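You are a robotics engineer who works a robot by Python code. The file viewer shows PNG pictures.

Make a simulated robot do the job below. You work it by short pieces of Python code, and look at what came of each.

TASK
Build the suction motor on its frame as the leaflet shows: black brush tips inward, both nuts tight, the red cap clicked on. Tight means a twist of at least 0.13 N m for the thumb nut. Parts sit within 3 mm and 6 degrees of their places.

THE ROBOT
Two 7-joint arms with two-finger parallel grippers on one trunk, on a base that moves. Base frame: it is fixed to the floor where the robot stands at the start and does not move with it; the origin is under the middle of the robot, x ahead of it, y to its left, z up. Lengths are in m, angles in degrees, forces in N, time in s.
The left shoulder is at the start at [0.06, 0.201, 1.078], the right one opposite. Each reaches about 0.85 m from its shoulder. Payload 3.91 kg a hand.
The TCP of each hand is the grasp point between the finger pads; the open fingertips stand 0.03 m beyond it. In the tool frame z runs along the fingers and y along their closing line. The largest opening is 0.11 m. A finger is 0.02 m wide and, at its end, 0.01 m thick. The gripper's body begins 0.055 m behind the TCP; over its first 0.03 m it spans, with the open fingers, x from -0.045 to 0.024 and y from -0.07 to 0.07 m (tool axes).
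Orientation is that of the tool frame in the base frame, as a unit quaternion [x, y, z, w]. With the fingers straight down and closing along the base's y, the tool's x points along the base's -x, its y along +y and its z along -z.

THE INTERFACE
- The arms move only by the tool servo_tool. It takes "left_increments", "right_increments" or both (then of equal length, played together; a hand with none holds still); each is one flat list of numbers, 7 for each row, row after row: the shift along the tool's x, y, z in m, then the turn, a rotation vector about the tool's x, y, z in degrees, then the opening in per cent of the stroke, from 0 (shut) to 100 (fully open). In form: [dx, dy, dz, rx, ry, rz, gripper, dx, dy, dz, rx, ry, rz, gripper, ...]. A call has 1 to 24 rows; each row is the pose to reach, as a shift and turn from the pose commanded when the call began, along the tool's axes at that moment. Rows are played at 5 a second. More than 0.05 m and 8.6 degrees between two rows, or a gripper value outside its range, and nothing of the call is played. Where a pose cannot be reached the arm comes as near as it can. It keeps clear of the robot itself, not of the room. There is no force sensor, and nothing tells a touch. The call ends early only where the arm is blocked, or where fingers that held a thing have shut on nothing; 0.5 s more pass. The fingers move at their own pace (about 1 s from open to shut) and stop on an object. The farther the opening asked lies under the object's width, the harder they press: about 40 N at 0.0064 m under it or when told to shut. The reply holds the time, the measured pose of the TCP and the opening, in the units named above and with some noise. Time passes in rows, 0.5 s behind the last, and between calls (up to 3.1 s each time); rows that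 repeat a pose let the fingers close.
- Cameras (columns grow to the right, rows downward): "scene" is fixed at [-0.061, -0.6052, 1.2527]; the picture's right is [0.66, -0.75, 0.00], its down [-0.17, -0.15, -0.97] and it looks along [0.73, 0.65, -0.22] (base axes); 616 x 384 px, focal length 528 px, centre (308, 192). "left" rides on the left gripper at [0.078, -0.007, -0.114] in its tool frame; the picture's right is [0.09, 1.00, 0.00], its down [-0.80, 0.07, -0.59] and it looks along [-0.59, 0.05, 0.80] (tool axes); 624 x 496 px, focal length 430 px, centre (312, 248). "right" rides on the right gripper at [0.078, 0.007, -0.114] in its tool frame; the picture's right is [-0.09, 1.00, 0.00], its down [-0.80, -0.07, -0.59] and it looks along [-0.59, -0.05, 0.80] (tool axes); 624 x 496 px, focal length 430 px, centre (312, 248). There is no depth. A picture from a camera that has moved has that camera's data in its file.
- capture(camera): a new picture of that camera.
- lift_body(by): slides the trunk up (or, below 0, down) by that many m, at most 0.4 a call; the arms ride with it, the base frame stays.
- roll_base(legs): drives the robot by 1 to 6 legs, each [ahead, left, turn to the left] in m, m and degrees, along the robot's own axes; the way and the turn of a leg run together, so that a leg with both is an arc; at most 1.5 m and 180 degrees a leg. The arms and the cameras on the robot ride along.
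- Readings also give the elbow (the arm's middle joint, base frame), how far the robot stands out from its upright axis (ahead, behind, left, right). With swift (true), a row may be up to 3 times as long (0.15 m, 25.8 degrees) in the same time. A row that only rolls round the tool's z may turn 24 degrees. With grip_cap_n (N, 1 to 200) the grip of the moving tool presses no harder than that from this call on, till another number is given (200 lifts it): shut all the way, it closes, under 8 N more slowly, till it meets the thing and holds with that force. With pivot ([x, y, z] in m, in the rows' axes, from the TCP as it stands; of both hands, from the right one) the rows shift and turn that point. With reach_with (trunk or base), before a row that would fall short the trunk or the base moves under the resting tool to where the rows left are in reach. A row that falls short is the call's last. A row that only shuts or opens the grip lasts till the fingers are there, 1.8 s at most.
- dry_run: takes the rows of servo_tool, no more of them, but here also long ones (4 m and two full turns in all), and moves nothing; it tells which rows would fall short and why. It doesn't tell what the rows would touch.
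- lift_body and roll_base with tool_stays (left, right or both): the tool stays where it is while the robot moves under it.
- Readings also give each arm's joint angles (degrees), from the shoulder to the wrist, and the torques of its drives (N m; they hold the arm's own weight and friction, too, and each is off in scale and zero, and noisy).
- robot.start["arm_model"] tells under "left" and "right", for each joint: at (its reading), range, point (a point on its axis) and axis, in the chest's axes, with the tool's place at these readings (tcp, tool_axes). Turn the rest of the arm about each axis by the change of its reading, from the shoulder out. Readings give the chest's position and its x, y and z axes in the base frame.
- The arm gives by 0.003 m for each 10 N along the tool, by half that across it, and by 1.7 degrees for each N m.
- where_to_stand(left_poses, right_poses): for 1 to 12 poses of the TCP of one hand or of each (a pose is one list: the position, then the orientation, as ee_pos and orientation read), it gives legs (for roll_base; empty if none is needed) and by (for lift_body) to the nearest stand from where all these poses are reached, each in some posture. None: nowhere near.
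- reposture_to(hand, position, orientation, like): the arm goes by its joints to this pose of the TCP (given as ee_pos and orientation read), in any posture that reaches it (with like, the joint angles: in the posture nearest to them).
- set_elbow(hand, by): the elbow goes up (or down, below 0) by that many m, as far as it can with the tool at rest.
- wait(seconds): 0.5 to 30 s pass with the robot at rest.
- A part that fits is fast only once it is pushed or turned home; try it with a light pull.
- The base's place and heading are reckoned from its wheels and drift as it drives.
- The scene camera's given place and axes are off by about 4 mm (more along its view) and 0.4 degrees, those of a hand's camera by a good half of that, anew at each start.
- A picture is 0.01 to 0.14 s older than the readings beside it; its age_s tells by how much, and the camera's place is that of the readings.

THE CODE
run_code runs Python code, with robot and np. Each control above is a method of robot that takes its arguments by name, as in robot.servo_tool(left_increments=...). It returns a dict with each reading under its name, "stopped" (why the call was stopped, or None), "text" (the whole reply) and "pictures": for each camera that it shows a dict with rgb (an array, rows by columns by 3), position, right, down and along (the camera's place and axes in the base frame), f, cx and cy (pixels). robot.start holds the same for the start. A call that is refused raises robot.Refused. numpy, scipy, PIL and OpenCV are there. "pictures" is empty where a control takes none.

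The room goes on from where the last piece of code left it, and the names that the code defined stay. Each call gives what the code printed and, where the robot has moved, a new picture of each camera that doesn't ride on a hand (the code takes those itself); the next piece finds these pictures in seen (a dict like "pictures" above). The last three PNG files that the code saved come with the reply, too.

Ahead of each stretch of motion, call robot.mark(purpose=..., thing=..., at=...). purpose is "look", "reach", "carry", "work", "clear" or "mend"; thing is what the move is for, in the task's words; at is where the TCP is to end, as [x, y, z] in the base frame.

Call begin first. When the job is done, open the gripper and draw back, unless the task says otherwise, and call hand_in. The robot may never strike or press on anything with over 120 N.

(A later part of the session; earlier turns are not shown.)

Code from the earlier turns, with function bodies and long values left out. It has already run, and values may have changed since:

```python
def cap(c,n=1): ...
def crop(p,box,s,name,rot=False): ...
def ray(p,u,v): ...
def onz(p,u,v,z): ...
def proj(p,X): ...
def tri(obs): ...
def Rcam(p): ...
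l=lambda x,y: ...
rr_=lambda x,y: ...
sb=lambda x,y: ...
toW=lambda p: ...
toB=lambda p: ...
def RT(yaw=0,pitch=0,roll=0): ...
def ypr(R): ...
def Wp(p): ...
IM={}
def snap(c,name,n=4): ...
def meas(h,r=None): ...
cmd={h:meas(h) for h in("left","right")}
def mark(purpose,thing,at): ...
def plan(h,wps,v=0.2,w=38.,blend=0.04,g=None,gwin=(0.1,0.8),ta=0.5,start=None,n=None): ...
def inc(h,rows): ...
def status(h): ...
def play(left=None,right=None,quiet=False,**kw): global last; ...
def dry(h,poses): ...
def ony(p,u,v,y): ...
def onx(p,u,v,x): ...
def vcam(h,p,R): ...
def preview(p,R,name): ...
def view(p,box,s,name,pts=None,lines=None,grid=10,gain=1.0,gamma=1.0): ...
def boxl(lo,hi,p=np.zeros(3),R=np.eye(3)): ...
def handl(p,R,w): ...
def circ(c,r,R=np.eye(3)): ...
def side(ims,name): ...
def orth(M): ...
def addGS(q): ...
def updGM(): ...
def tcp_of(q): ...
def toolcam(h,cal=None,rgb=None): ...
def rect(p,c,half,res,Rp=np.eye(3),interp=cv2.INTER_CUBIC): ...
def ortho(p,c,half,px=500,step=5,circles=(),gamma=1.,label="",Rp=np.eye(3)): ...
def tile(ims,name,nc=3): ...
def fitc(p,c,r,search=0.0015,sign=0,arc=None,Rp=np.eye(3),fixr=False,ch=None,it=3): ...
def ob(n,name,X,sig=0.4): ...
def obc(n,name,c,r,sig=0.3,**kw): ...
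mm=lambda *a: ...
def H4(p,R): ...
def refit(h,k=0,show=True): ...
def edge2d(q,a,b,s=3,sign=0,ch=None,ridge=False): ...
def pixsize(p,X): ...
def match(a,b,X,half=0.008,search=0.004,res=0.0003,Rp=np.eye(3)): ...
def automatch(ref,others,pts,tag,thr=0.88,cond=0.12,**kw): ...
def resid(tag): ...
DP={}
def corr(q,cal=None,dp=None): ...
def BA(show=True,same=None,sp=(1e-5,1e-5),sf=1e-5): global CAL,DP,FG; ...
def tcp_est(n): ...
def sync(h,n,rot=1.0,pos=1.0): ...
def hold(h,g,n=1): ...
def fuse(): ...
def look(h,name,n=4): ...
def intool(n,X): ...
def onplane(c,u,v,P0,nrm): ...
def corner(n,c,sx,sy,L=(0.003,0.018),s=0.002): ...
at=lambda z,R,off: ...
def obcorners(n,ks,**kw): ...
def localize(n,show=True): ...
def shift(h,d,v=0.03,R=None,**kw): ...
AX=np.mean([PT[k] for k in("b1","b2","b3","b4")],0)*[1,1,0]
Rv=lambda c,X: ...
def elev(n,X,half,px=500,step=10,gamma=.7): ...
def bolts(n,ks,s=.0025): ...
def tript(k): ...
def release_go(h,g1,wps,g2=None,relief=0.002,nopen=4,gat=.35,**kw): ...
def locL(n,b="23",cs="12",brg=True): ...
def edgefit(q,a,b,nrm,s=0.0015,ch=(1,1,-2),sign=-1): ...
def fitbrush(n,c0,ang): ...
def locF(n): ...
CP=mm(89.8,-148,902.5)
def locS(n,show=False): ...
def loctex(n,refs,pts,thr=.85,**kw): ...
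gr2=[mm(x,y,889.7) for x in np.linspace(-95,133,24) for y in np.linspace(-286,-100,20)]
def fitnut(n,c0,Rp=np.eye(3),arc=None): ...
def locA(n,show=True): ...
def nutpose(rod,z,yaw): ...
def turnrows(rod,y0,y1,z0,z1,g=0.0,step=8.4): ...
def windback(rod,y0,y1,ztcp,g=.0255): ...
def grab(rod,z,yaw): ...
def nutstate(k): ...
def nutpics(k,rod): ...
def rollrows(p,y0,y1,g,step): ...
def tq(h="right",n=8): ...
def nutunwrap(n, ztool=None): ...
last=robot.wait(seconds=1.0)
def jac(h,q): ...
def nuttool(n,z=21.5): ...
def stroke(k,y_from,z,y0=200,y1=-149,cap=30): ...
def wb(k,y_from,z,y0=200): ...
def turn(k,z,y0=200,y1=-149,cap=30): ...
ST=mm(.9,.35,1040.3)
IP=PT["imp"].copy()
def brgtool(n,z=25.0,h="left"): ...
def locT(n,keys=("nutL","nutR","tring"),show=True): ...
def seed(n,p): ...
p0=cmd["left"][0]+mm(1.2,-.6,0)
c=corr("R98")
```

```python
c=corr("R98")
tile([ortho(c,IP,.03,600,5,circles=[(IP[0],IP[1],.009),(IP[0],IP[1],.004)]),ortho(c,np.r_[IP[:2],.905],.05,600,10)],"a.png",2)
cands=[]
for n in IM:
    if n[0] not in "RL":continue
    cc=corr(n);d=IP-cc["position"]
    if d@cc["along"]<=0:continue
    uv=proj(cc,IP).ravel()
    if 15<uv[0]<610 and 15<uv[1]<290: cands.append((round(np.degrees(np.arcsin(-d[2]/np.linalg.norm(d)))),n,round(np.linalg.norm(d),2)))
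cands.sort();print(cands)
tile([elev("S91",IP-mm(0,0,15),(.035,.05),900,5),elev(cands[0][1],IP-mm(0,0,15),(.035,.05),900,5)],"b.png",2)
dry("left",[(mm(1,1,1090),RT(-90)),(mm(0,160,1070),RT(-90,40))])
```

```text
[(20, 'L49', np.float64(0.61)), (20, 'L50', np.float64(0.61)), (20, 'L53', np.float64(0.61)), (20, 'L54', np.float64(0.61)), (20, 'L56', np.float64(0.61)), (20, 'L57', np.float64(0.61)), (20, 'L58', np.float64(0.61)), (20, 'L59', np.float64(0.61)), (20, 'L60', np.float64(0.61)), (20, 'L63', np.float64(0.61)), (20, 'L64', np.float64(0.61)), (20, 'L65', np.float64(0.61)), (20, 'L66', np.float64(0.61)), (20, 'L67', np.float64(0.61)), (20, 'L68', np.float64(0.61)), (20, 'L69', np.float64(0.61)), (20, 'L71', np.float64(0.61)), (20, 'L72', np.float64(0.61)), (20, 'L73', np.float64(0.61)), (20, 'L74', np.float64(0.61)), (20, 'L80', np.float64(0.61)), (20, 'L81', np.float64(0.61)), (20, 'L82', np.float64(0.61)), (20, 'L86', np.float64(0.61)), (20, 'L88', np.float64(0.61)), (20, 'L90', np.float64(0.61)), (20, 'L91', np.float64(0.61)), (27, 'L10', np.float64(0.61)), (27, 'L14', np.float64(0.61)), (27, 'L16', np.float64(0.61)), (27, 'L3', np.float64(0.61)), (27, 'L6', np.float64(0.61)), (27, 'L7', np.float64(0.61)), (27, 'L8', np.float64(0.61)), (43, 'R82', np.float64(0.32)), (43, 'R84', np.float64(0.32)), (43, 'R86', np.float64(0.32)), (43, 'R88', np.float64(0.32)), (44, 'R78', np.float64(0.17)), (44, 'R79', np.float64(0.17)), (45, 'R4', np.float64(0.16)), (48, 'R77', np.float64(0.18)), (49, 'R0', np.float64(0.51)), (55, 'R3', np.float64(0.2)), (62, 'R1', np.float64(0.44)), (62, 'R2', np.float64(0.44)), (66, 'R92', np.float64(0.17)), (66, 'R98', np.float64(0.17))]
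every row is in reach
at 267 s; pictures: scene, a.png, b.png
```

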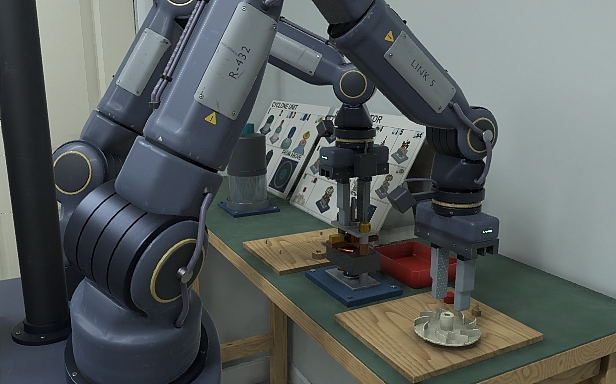

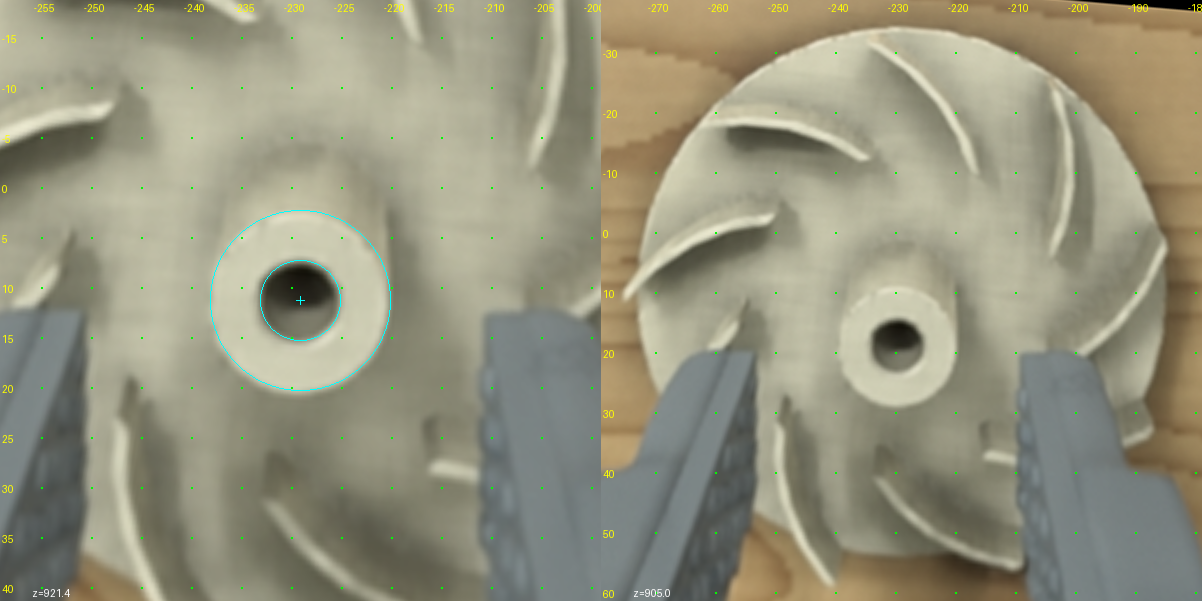

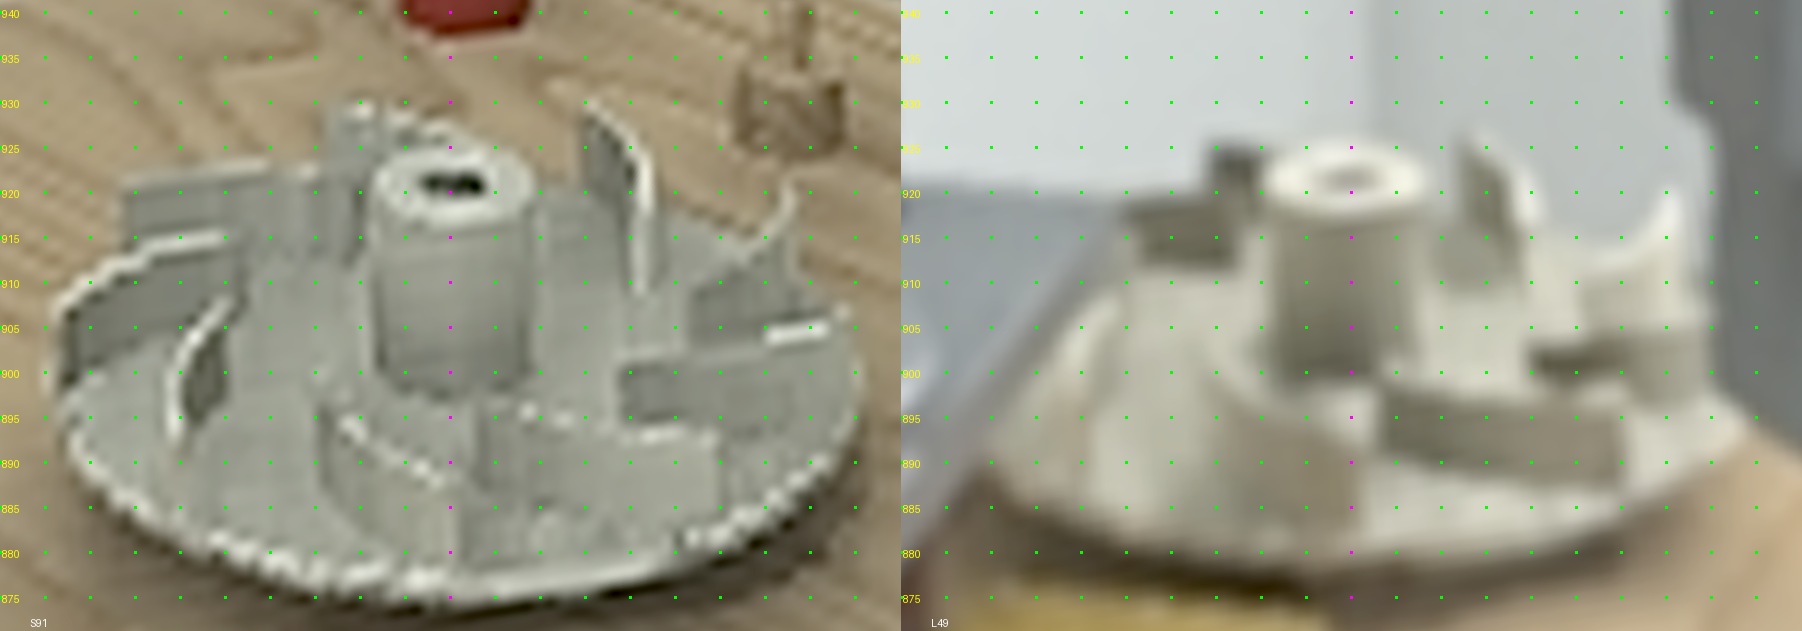

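```python
IP=mm(11.4,-229.4,921.4)
mark("clear","top bearing",mm(0,165,1070))
p0=cmd["left"][0]
ll=release_go("left",.043,[(np.r_[p0[:2],1.060],None,.10),(np.r_[p0[:2]+[0,.01],1.092],RT(-90,2)),(mm(0,165,1070),RT(-90,39))],g2=.11,relief=.0035,nopen=3,gat=.55,blend=[.01,.02])
p,R=tcp_est("R98");q0=cmd["right"][0];d=np.r_[IP[:2],.9423]-p
rr=plan("right",[(q0+d*[1,1,.45],None),(q0+d,None)],v=.035,ta=.4,blend=.005)
rr=hold("right",.034,len(ll)-len(rr))+rr
for b in ll: print((b[0]*1000).round(0),ypr(b[1]).round(0),b[2])
play(left=ll,right=rr,grip_cap_n=200)
look("right","R99");loctex("R99",["R98","R77","R11","R17","R2"],gr2);print(localize("R99",0)[0]*1000)
c=corr("R99");X=fitc(c,IP,.004,sign=1,search=.0015);print(X,intool("R99",X[0])*1000)
look("left","L99");locA("L99")
tile([view(IM[n],(0,0,624,330),1.5,None,grid=50) for n in ("L99","R99")],"a.png",2)
snap("scene","S99")
tile([elev("L99",mm(1.3,.7,1010),(.04,.04),800,5),elev("S99",mm(1.3,.7,1010),(.04,.04),800,5)],"b.png",2)
```

```text
[   3.   -0. 1024.] [-90.  -0.   0.] 0.043
[   3.   -0. 1024.] [-90.  -0.   0.] 0.043
[   3.   -0. 1024.] [-90.  -0.   0.] 0.043
[   3.   -0. 1028.] [-90.  -0.   0.] 0.043
[   3.   -0. 1040.] [-90.  -0.   0.] 0.043
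[   3.    0. 1059.] [-90.  -0.   0.] 0.043
[   3.   17. 1089.] [-90.   3.   0.] 0.043
[   2.   46. 1087.] [-90.  11.  -0.] 0.043
[   2.   78. 1082.] [-90.  18.   0.] 0.11
[   1.  110. 1078.] [-90.  26.  -0.] 0.11
[   0.  140. 1074.] [-90.  33.   0.] 0.11
[   0.  159. 1071.] [-90.  37.   0.] 0.11
[   0.  165. 1070.] [-90.  39.   0.] 0.11
t=270.5 left meas [  -1.5192  168.872  1071.5   ] ypr [-90.22  38.88   0.15] | err [-1.5  3.9  1.5] [-0.22 -0.12  0.15] w=109.7
   q [4.2, 19.5, -0.5, 97.8, 20.9, 65.9, -104.3] tq [-3.42, -10.32, 2.35, -6.24, 0.48, 0.13, -0.01] stopped=None
t=270.5 right meas [   8.811  -227.7709  942.3   ] ypr [-0.2 -0.   0. ] | err [0.8 0.9 0.1] [-0.2  0.   0. ] w=34.1
   q [-27.5, 35.5, -38.2, 103.5, 1.4, 45.3, -5.3] tq [-4.28, -8.92, 0.4, -4.73, 0.12, -0.07, -0.09] stopped=None
[R99] tcp [  10.43 -228.89  941.72] ypr [-0.16 -0.01 -0.09] err [ 2.39 -0.23 -0.45] [-0.16 -0.01 -0.09] w=34.1 cam-ee [-0.7  0.6  0.4]
tex 64
[  10.4045 -228.3309  941.4725]
(array([ 0.011 , -0.2293,  0.9214]), np.float64(0.003975425651046655), np.float64(0.04537035562247275), np.float64(1.0)) [-0.5736 -0.9359 20.0729]
[L99] tcp [  -1.04  166.57 1071.81] ypr [-90.08  38.94   0.1 ] err [-1.04  1.57  1.81] [-0.08 -0.06  0.1 ] w=109.7 cam-ee [ 0.2 -1.3 -0.1]
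<L99> tcp [  -0.23  166.88 1071.51] ypr [-90.07  38.92   0.13] dp [ 0.76 -0.27 -0.18  0.33  0.61  0.29] res [ 0.2 -0.1  0.5 -0.2]
   used ['b2', 'b4']
at 270 s; pictures: scene, a.png, b.png
```

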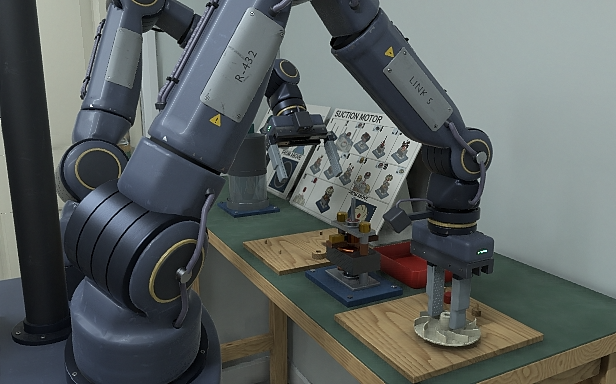

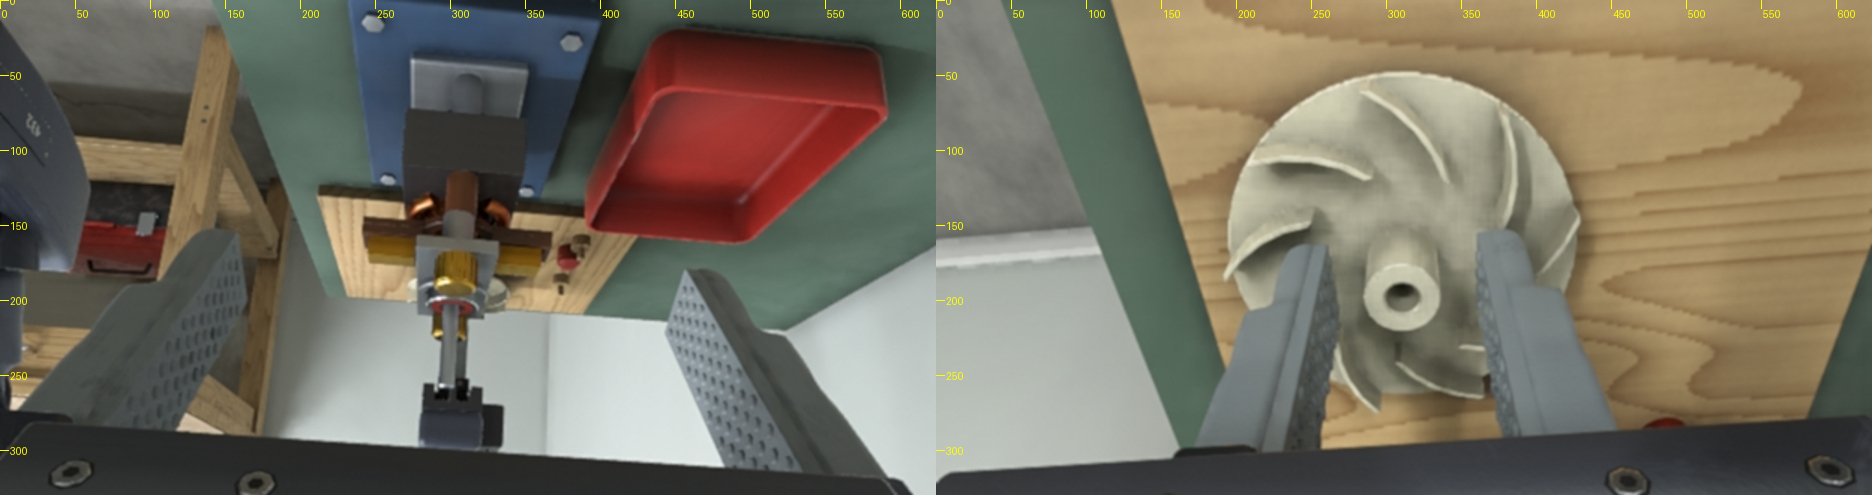

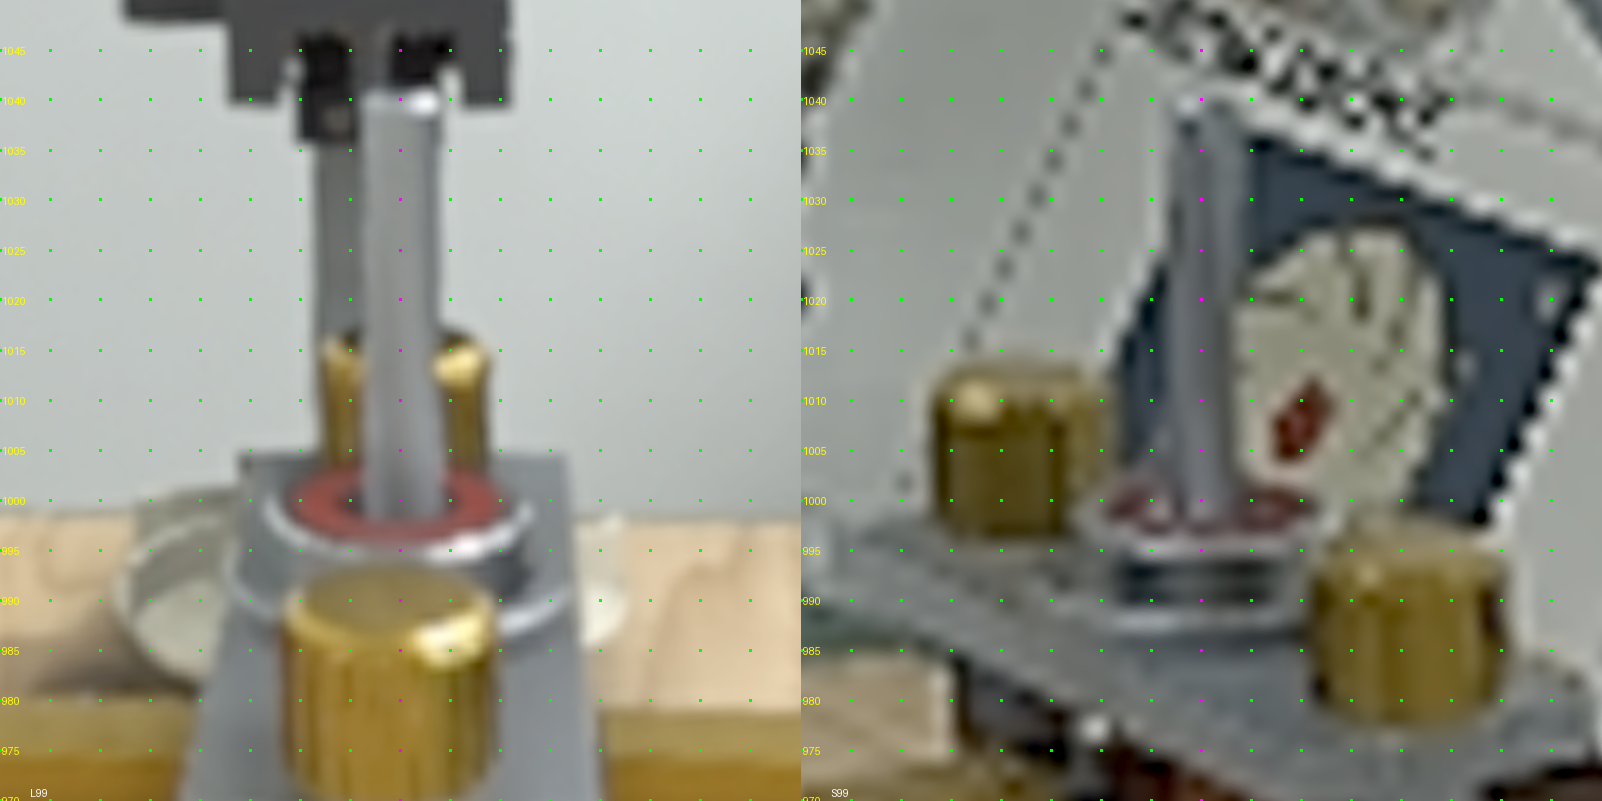

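```python
def hubtool(n,z=20.4):
    c=dict(toolcam("right"));c["rgb"]=IM[n]["rgb"]
    for k in ("f","cx","cy"): c[k]=IM[n][k]
    X,r,e,ok=fitc(c,mm(0,0,z),.004,sign=1,search=.0016);X2,r2,e2,ok2=fitc(c,X,.009,sign=-1,search=.001)
    print(n,"bore",(X*1000).round(2),round(r*1000,2),round(e,3),round(ok,2),"hub",(X2*1000).round(2),round(r2*1000,2),round(e2,3),round(ok2,2));return X
mark("reach","impeller",np.r_[IP[:2],.9418])
p0=cmd["right"][0]+mm(.4,-.7,.2)
play(right=[(p0,RT(0),0.0)]*5,grip_cap_n=30)
look("right","R100");loctex("R100",["R98","R77","R11","R17","R2"],gr2);p,R=localize("R100",0);print(p*1000)
HZ=(p[2]-IP[2])*1000;X=hubtool("R100",HZ)
assert .0155<last["right_width"]<.0185 and np.linalg.norm(X[:2])<.0015
mark("carry","impeller",np.r_[AX[:2],1.052])
wps=[(np.r_[p0[:2],.990],None,.10),(np.r_[p0[:2]+[0,.035],1.115],None,.18),(mm(-.3,.7,1135),None,.18),(mm(-.3,.7,1099),None,.06)]
rows=plan("right",wps,blend=[.015,.05,.025])
for b in rows: print((b[0]*1000).round(0))
play(right=rows)
look("right","R101");locA("R101");X=hubtool("R101",HZ)
look("left","L101");locA("L101");snap("scene","S101")
view(IM["R101"],(112,0,512,300),3,"a.png",grid=20)
tile([elev("L101",mm(1.3,.7,1040),(.04,.05),900,5),elev("S101",mm(1.3,.7,1040),(.04,.05),900,5)],"b.png",2)
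```

```text
t=272.4 right meas [   8.3867 -228.8978  942.9   ] ypr [0.13 0.18 0.27] | err [-0.   0.5  0.5] [0.13 0.18 0.27] w=16.9
   q [-27.0, 35.2, -37.9, 103.5, 1.5, 45.4, -5.9] tq [-3.97, -8.77, 0.02, -3.71, -0.03, 0.14, -0.08] stopped=None
[R100] tcp [  10.42 -229.55  941.37] ypr [0.09 0.05 0.31] err [ 1.99 -0.2  -1.01] [0.09 0.05 0.31] w=16.9 cam-ee [ 0.1  1.5 -1.5]
tex 69
[  10.7035 -229.4517  942.0042]
R100 bore [-0.07 -0.18 20.6 ] 3.98 0.035 1.0 hub [-0.14 -0.23 20.6 ] 9.08 0.092 0.83
[   8. -229.  946.]
[   8. -229.  957.]
[   8. -229.  975.]
[   8. -227.  998.]
[   8. -218. 1031.]
[   8. -209. 1063.]
[   8. -195. 1094.]
[   7. -168. 1114.]
[   6. -135. 1121.]
[   4. -101. 1125.]
[   3.  -67. 1128.]
[   1.  -34. 1131.]
[  -0.   -4. 1129.]
[  -0.    1. 1119.]
[  -0.    1. 1108.]
[  -0.    1. 1101.]
[  -0.    1. 1099.]
t=276.8 right meas [  -0.9676    2.5207 1099.4   ] ypr [0.02 0.09 0.13] | err [-0.7  1.8  0.4] [0.02 0.09 0.13] w=16.9
   q [-56.2, 37.5, -34.7, 82.3, 2.5, 74.4, 25.3] tq [-3.56, -9.95, -0.17, -6.04, 0.02, -0.04, -0.12] stopped=None
[R101] tcp [   1.12    0.59 1098.35] ypr [0.05 0.04 0.16] err [ 1.42 -0.11 -0.65] [0.05 0.04 0.16] w=16.9 cam-ee [ 0.2 -1.1 -0.5]
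<R101> tcp [   1.15    0.4  1098.3 ] ypr [0.05 0.04 0.15] dp [-0.16  0.    0.07 -0.03 -0.18 -0.06] res [-0.3  0. ]
   used ['sock']
R101 bore [-0.09 -0.17 20.6 ] 3.96 0.061 1.0 hub [-0.17 -0.28 20.6 ] 9.1 0.101 0.8
[L101] tcp [  -1.    166.99 1071.9 ] ypr [-90.    38.89   0.06] err [-1.    1.99  1.9 ] [ 0.   -0.11  0.06] w=109.7 cam-ee [ 0.2 -1.3 -0.1]
<L101> tcp [  -0.27  167.37 1071.49] ypr [-89.99  38.86   0.09] dp [ 0.7  -0.37 -0.23  0.44  0.55  0.31] res [ 0.2 -0.3  0.4 -0.1]
   used ['b2', 'b4']
at 277 s; pictures: scene, a.png, b.png
```

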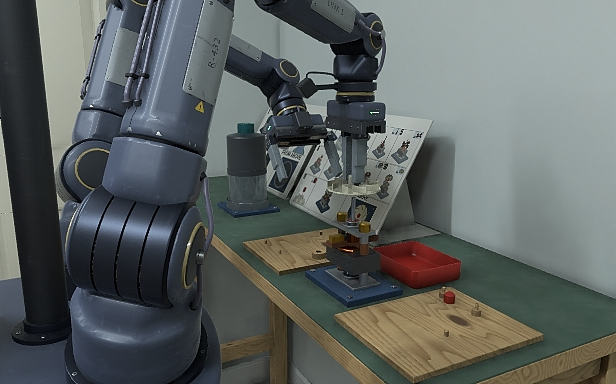

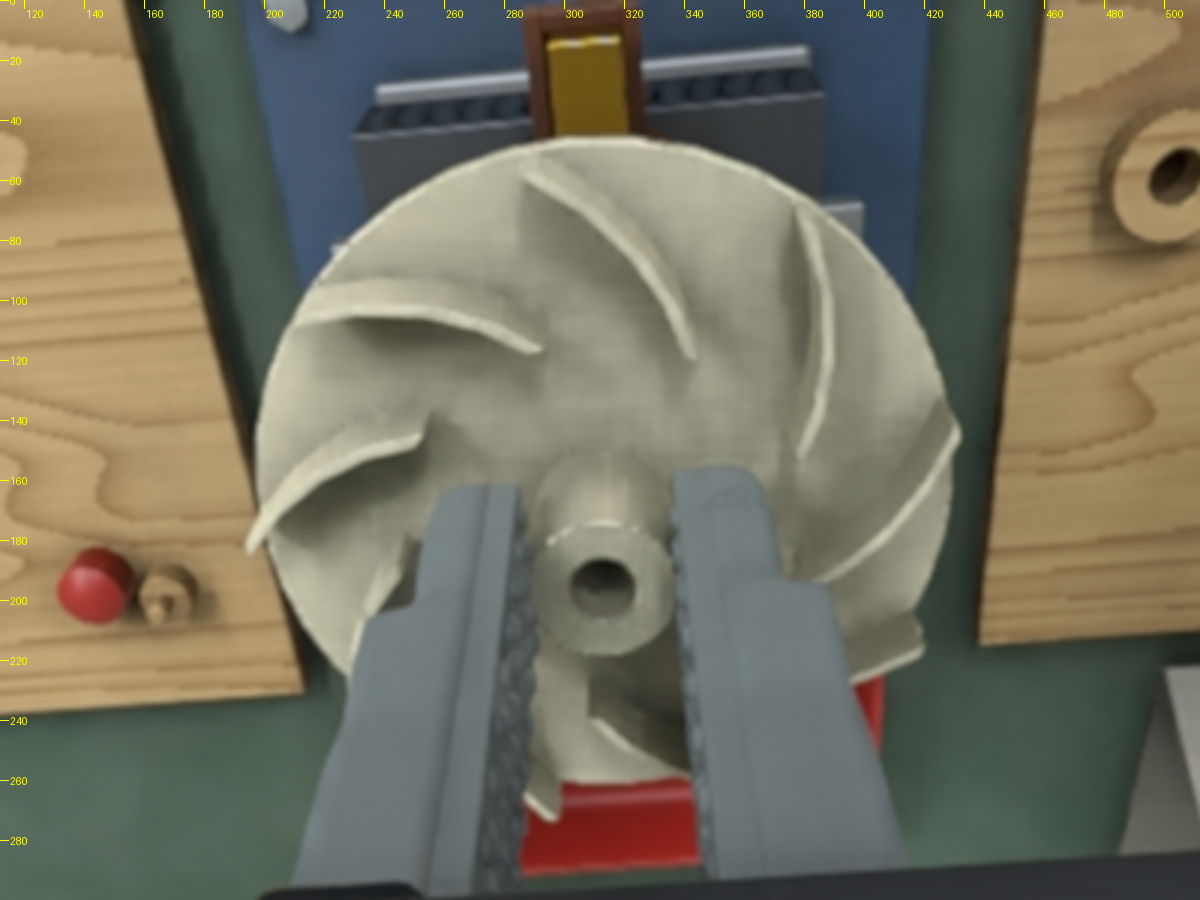

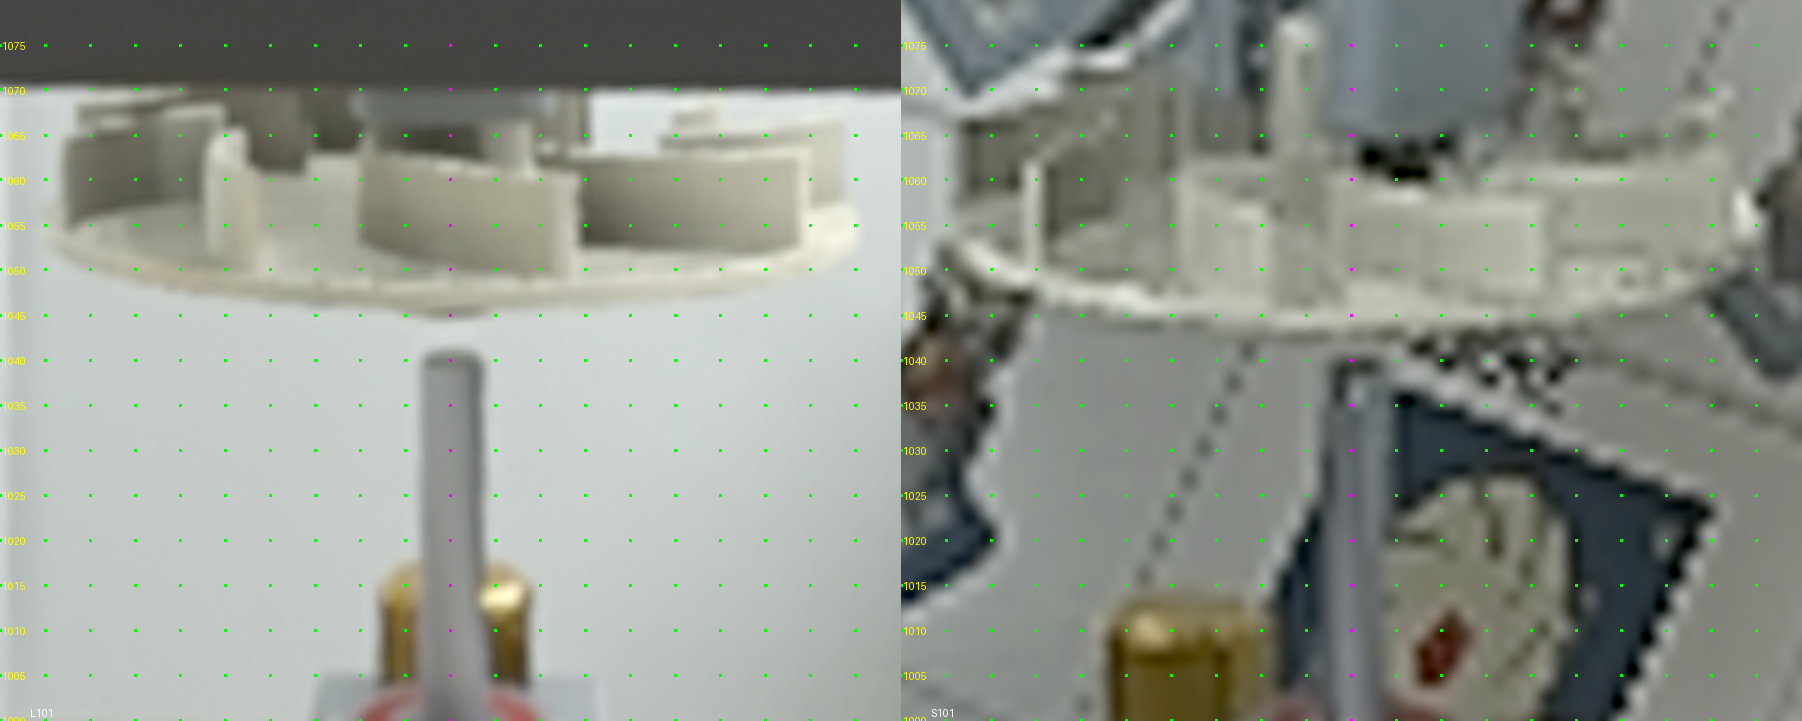

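```python
loctex("R101",["R98","R77","R11","R17","R2"],gr2);p,R=localize("R101",0);print(p*1000)
for n in ("R99","R100","R101"):
    c=dict(toolcam("right"));c["rgb"]=IM[n]["rgb"]
    for k in ("f","cx","cy"): c[k]=IM[n][k]
    print(n,[np.round(np.array(v)*1000,2) for v in fitc(c,mm(0,0,42.5),.045,sign=-1,search=.002,arc=[(-100,100)])])
c=corr("R101")
a=ortho(c,mm(-35,.7,975),(.02,.02),600,5)
b=elev("S101",mm(1.3,.7,1030),(.02,.02),600,5,gamma=1)
b2=elev("S95",mm(1.3,.7,1030),(.02,.02),600,5,gamma=1)
tile([a,b,b2],"a.png",3)
c=corr("L98");print("shaft in L98",fitc(c,ST,.0029,sign=0,search=.0012,arc=[(10,170)]))
p8,R8=tcp_est("L98");print("bearing",(p8+R8@mm(.13,.16,24.8))*1000)
tile([ortho(corr("L98"),ST,.008,400,2,circles=[(ST[0],ST[1],.0029)]),ortho(corr("R90"),mm(-35,.7,975),(.02,.02),600,5),ortho(corr("R72"),mm(-35,.7,975),(.02,.02),600,5)],"b.png",3)
```

```text
tex 55
[   1.2406    0.3206 1098.4284]
R99 [array([-1.54, -0.96, 42.5 ]), np.float64(45.54), np.float64(86.37), np.float64(985.07)]
R100 [array([-0.6 ,  0.03, 42.5 ]), np.float64(45.26), np.float64(65.7), np.float64(985.07)]
R101 [array([-0.55,  0.01, 42.5 ]), np.float64(45.3), np.float64(67.92), np.float64(985.07)]
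shaft in L98 (array([0.0007, 0.0008, 1.0403]), np.float64(0.003524347864128299), np.float64(0.03938571477835311), np.float64(0.7777777777777778))
bearing [  1.2251   0.267  999.6404]
at 277 s; pictures: a.png, b.png
```

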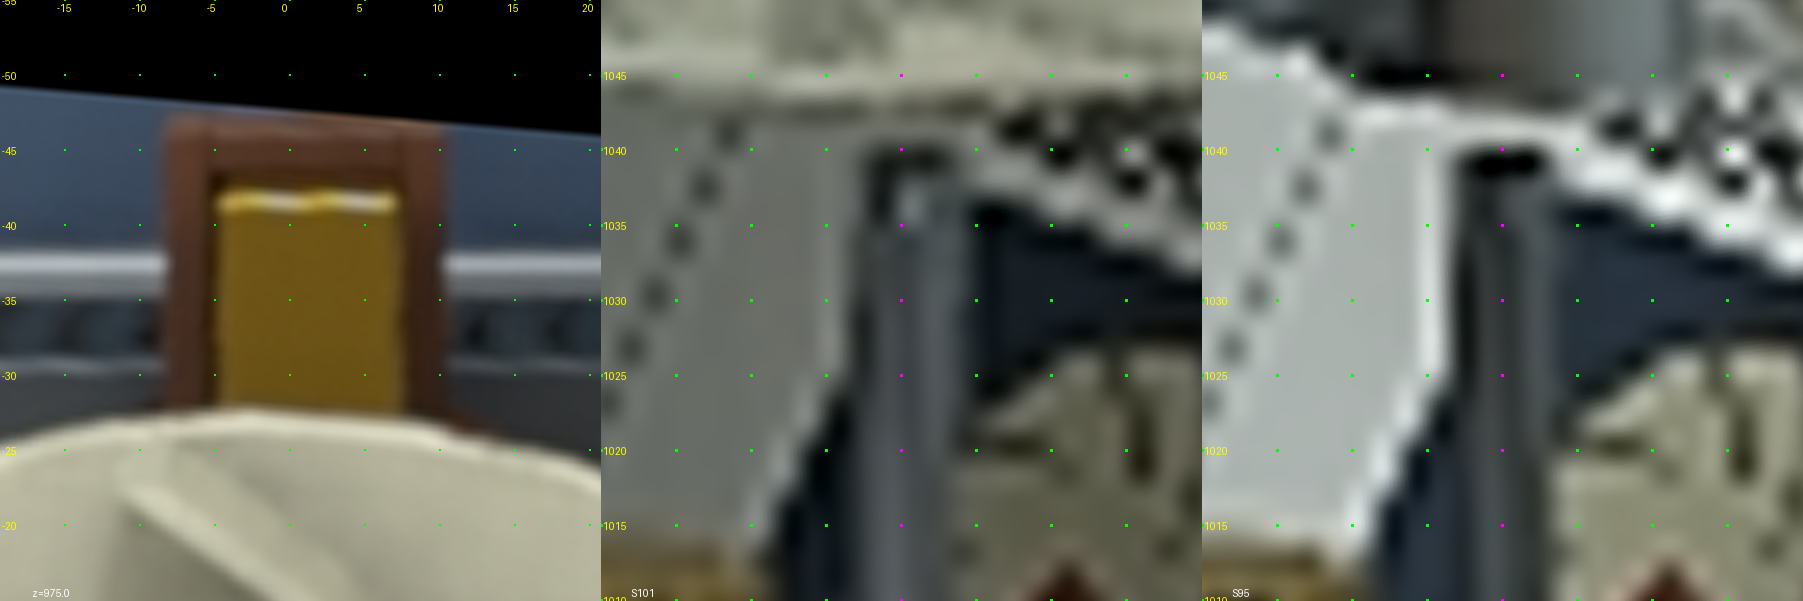

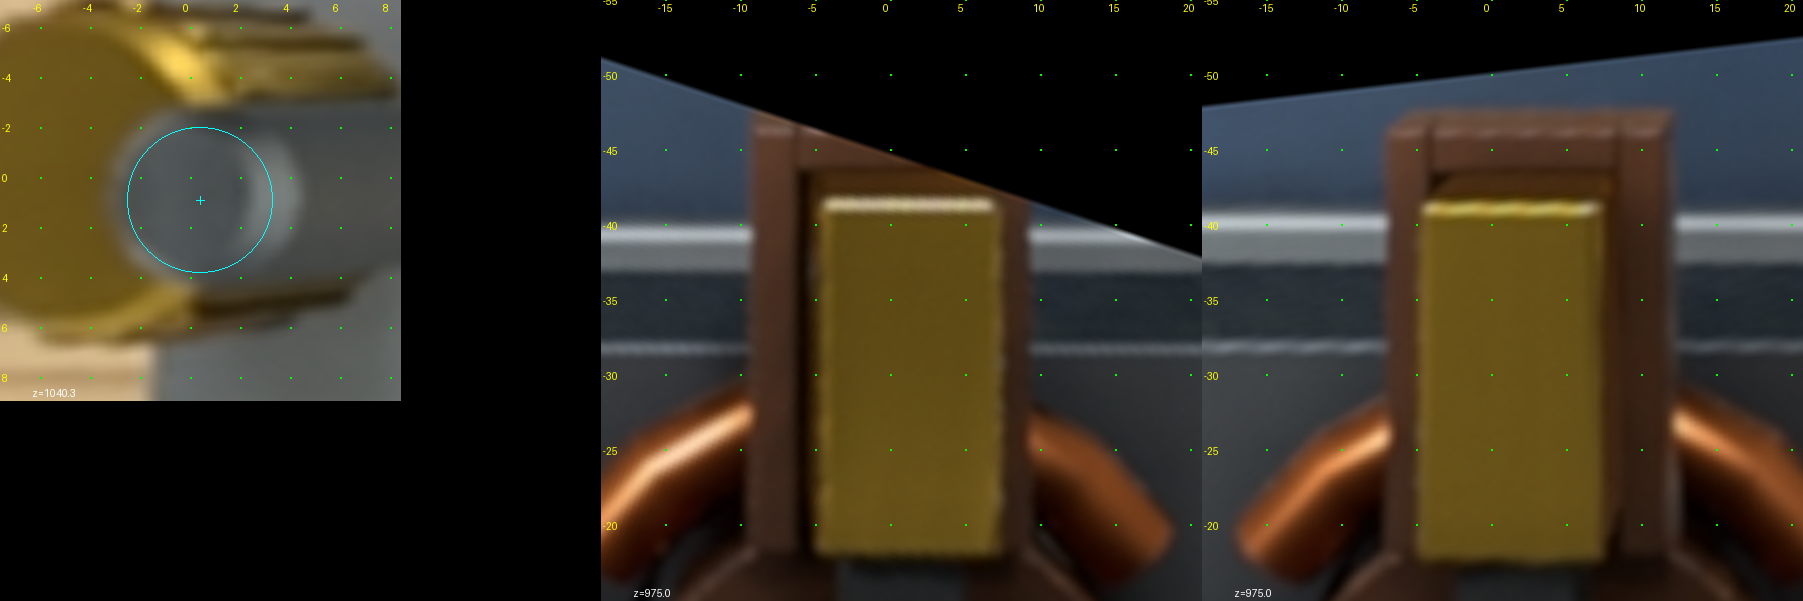

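```python
p0=cmd["right"][0]+mm(-.1,-.5,0)
play(right=plan("right",[(p0-mm(0,0,2.5),None),(p0-mm(0,0,9.5),None)],v=.02,ta=.3,blend=.001))
look("right","R102");locA("R102",0);loctex("R102",["R101"],gr2);print(localize("R102",0)[0]*1000);X=hubtool("R102",HZ)
look("left","L102");locA("L102",0);snap("scene","S102")
tile([elev("L102",mm(1.3,.7,1040),(.03,.05),900,5),elev("S102",mm(1.3,.7,1040),(.03,.05),900,5)],"b.png",2)
```

```text
t=277.8 right meas [  -0.7667    2.2764 1090.    ] ypr [0.02 0.09 0.13] | err [-0.4  2.1  0.5] [0.02 0.09 0.13] w=16.9
   q [-55.9, 37.9, -34.5, 83.4, 2.6, 72.9, 25.2] tq [-3.72, -9.5, -0.14, -5.83, 0.04, -0.12, -0.03] stopped=None
[R102] tcp [   1.09    0.47 1088.85] ypr [-0.   -0.    0.12] err [ 1.49  0.27 -0.65] [-0.   -0.    0.12] w=16.9 cam-ee [-0.3 -0.8 -0.7]
tex 105
[   1.1837    0.0472 1089.4062]
R102 bore [-0.07 -0.17 20.6 ] 3.95 0.035 1.0 hub [-0.16 -0.24 20.6 ] 9.09 0.112 0.8
[L102] tcp [  -1.    166.98 1071.9 ] ypr [-90.    38.89   0.06] err [-1.    1.98  1.9 ] [ 0.   -0.11  0.06] w=109.7 cam-ee [ 0.2 -1.3 -0.1]
at 278 s; pictures: scene, b.png
```

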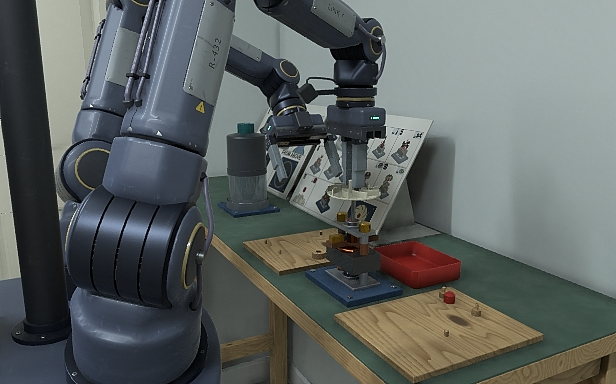

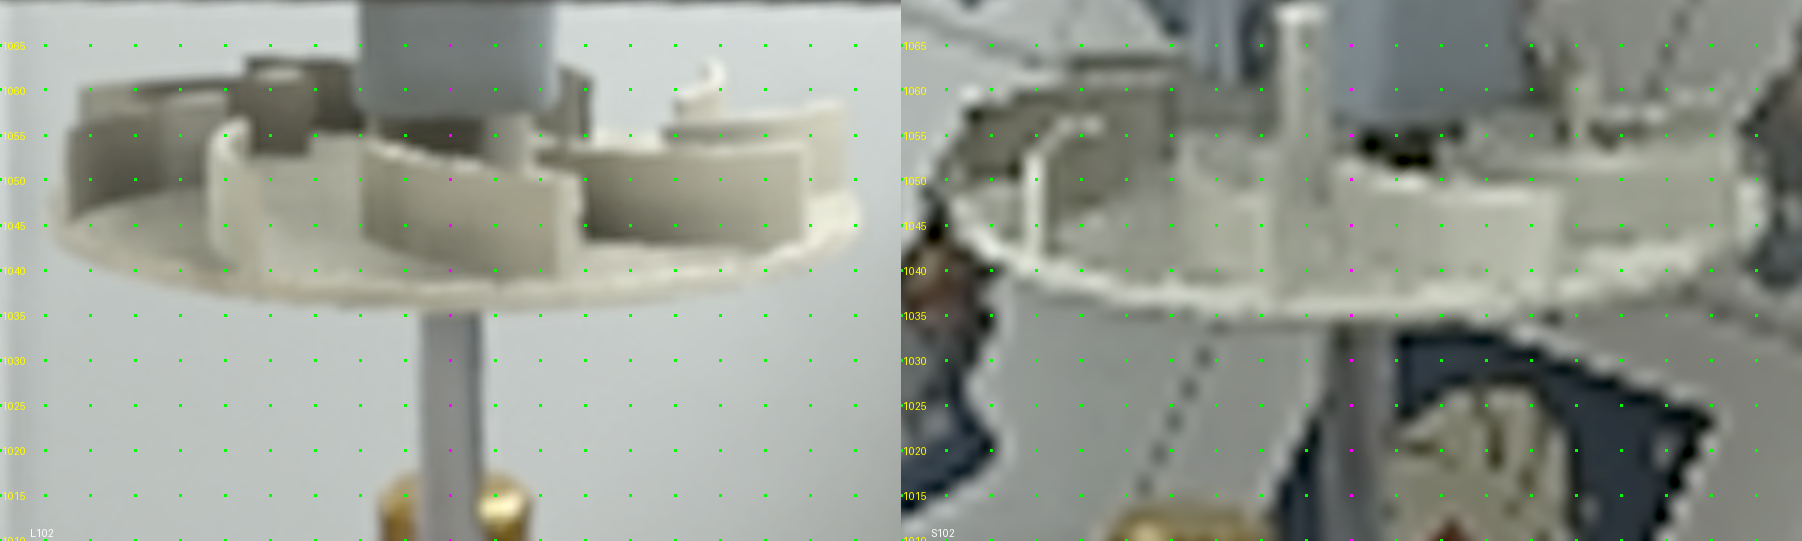

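```python
p0=cmd["right"][0]+mm(0,.2,0)
play(right=plan("right",[(np.r_[p0[:2],1.058],None,.035),(np.r_[p0[:2],1.0495],None,.02)],ta=.3,blend=.002))
look("right","R103");locA("R103",0);loctex("R103",["R101"],gr2);print(localize("R103",0)[0]*1000)
look("left","L103");locA("L103",0);snap("scene","S103")
view(IM["R103"],(112,0,512,300),3,"a.png",grid=20)
tile([elev("L103",mm(1.3,.7,1020),(.04,.05),900,5),elev("S103",mm(1.3,.7,1020),(.04,.05),900,5)],"b.png",2)
```

```text
t=279.7 right meas [  -1.6578    0.9703 1053.2   ] ypr [0.02 0.09 0.13] | err [-1.3  0.6  3.7] [0.02 0.09 0.13] w=16.9
   q [-54.4, 40.0, -33.6, 87.4, 3.2, 66.6, 24.6] tq [-2.69, -7.87, -0.1, -4.58, -0.04, -0.29, -0.1] stopped=None
[R103] tcp [   1.17   -0.44 1052.37] ypr [-0.02  0.02  0.15] err [ 1.57 -0.84  2.87] [-0.02  0.02  0.15] w=16.9 cam-ee [ 1.7 -0.  -0.1]
tex 99
[   1.5259   -0.2625 1052.2487]
[L103] tcp [  -1.39  167.5  1071.62] ypr [-90.12  38.87   0.09] err [-1.39  2.5   1.62] [-0.12 -0.13  0.09] w=109.7 cam-ee [ 0.1 -0.2 -1.1]
at 280 s; pictures: scene, a.png, b.png
```

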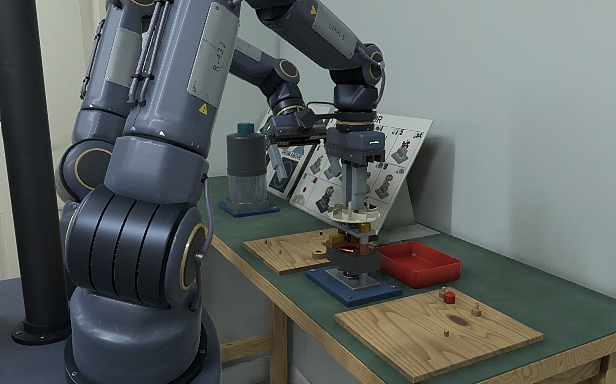

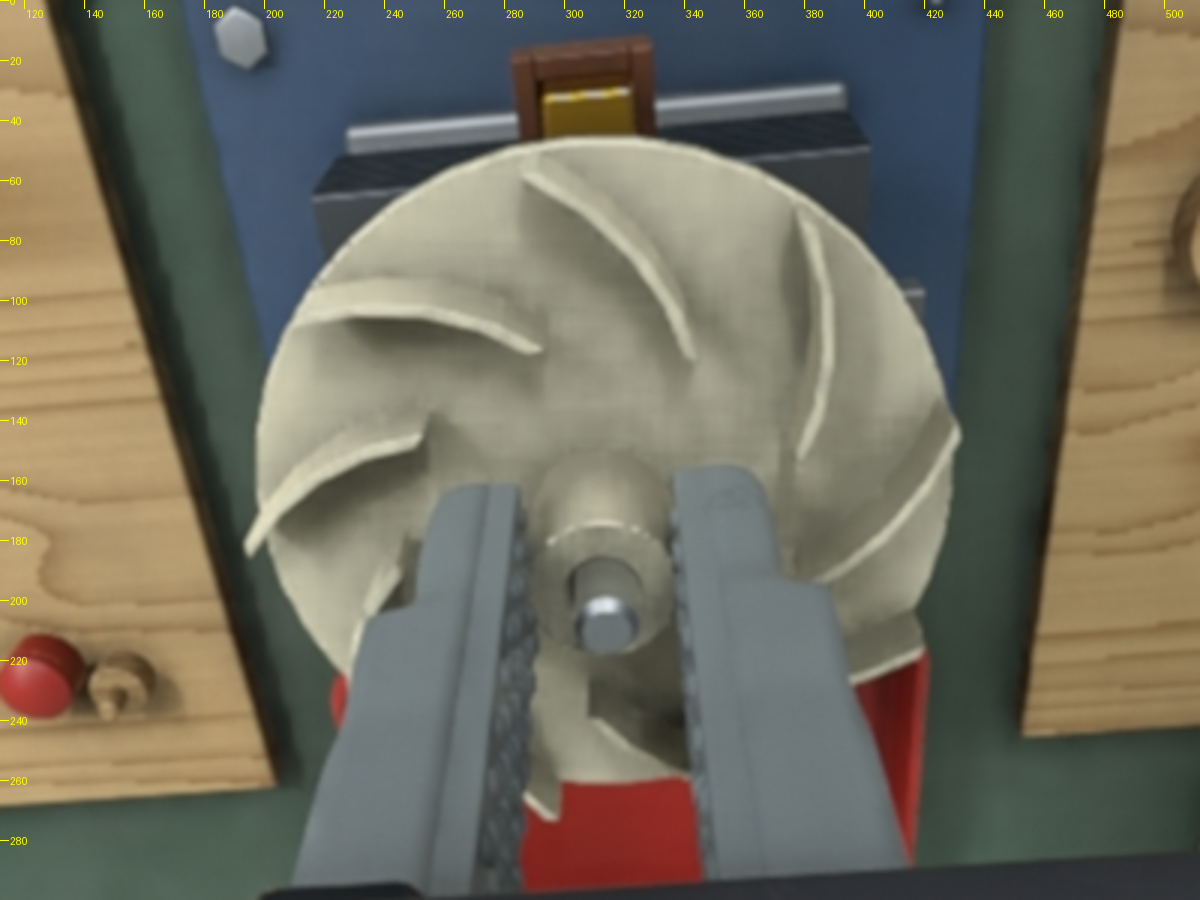

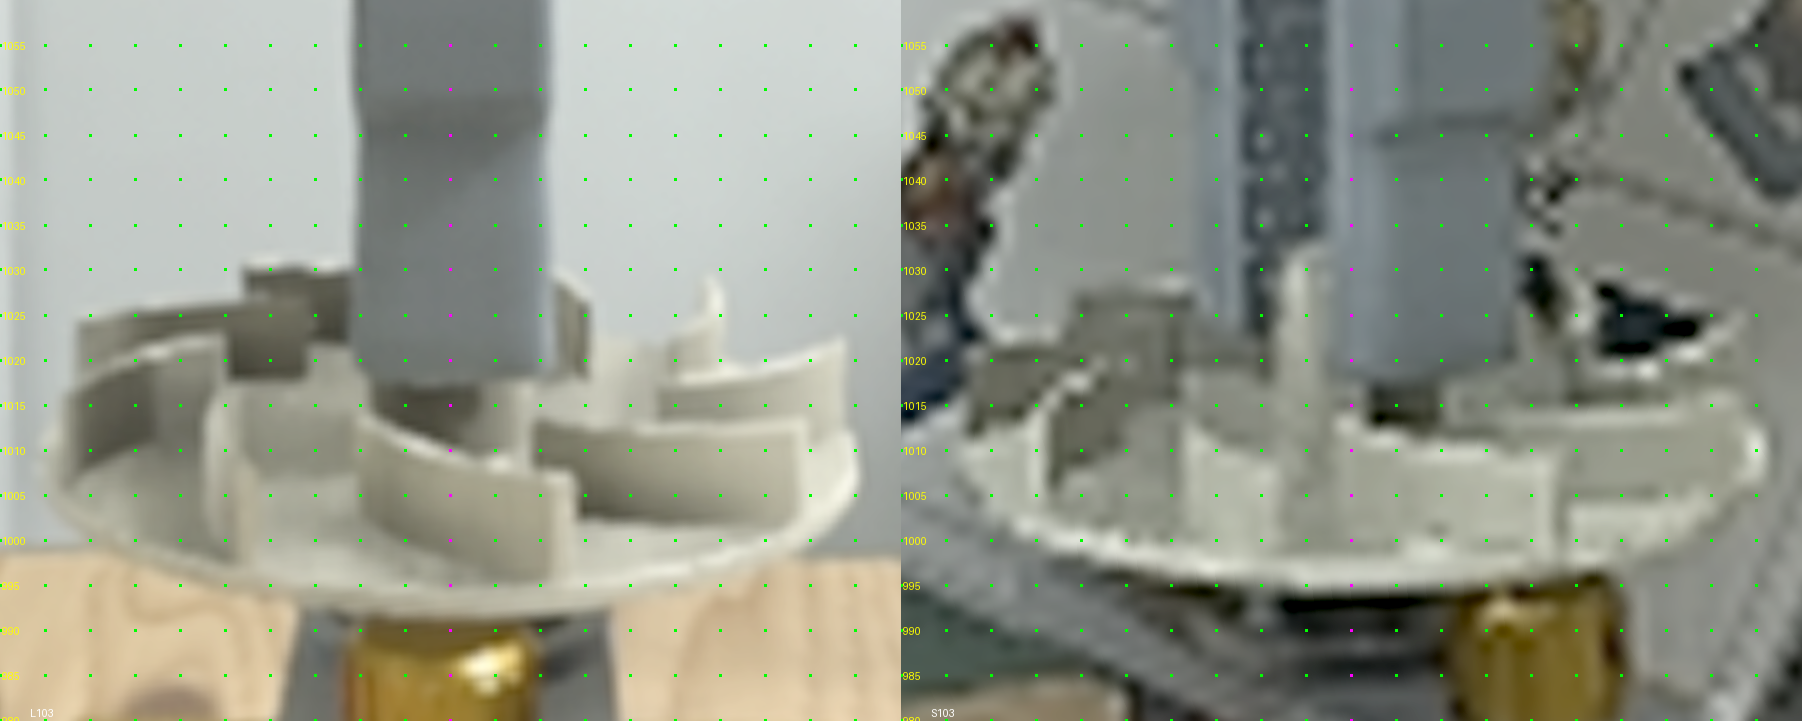

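```python
mark("reach","red cap",np.r_[CP[:2],.923])
p0=cmd["right"][0]
rows=release_go("right",.034,[(np.r_[p0[:2],1.074],RT(0),.10),(np.r_[p0[:2]+[.004,-.008],1.098],RT(8)),(np.r_[CP[:2],1.075],RT(72)),(np.r_[CP[:2]+[-.001,0],.945],RT(90),.15)],relief=.0045,nopen=3,blend=[.01,.02,.04])
for r in rows: print((r[0]*1000).round(0),ypr(r[1]).round(0)[0],r[2])
play(right=rows,grip_cap_n=200)
look("right","R104");loctex("R104",["R77","R98","R11","R17","R2"],gr2);print(localize("R104",0)[0]*1000)
look("left","L104");locA("L104",0);snap("scene","S104")
view(IM["R104"],(112,0,512,300),3,"a.png",grid=20)
tile([elev("L104",mm(1.3,.7,1020),(.04,.05),900,5),elev("S104",mm(1.3,.7,1020),(.04,.05),900,5)],"b.png",2)
tile([ortho(corr(n),np.r_[CP[:2],z],.018,370,5,circles=[(CP[0],CP[1],.0085)],label=n) for z in (.9025,.8897) for n in ("R104","R98","R101","R103","R13")],"c.png",5)
```

```text
[  -0.    0. 1054.] 0.0 0.034
[  -0.    0. 1054.] 0.0 0.034
[  -0.    0. 1054.] 0.0 0.034
[  -0.    0. 1058.] 0.0 0.034
[  -0.    0. 1069.] 0.0 0.034
[   2.   -5. 1089.] 5.0 0.034
[  10.  -17. 1096.] 12.0 0.034
[  19.  -32. 1094.] 19.0 0.034
[  28.  -48. 1091.] 26.0 0.034
[  38.  -64. 1089.] 34.0 0.034
[  48.  -79. 1086.] 41.0 0.034
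[  57.  -95. 1084.] 48.0 0.034
[  67. -111. 1081.] 55.0 0.034
[  76. -125. 1077.] 62.0 0.034
[  83. -136. 1070.] 69.0 0.034
[  89. -146. 1051.] 75.0 0.034
[  89. -148. 1023.] 79.0 0.034
[  89. -148.  994.] 83.0 0.034
[  89. -148.  968.] 87.0 0.034
[  89. -148.  951.] 89.0 0.034
[  89. -148.  945.] 90.0 0.034
t=284.3 right meas [  87.5871 -148.366   945.5   ] ypr [90.13  0.07  0.09] | err [-1.2 -0.4  0.5] [0.13 0.07 0.09] w=33.8
   q [-18.1, 44.7, -15.4, 83.8, -11.1, 55.4, -76.4] tq [-5.23, -12.87, 1.25, -5.5, -0.05, 0.06, -0.12] stopped=None
[R104] tcp [  90.47 -149.48  944.74] ypr [90.09  0.02  0.11] err [ 1.67 -1.48 -0.26] [0.09 0.02 0.11] w=33.8 cam-ee [1.7 0.6 0.1]
tex 42
[  90.2547 -148.8454  944.7796]
[L104] tcp [  -0.92  166.78 1071.89] ypr [-90.09  38.86   0.1 ] err [-0.92  1.78  1.89] [-0.09 -0.14  0.1 ] w=109.7 cam-ee [ 0.5 -0.7 -0.3]
at 284 s; pictures: scene, a.png, b.png, c.png
```

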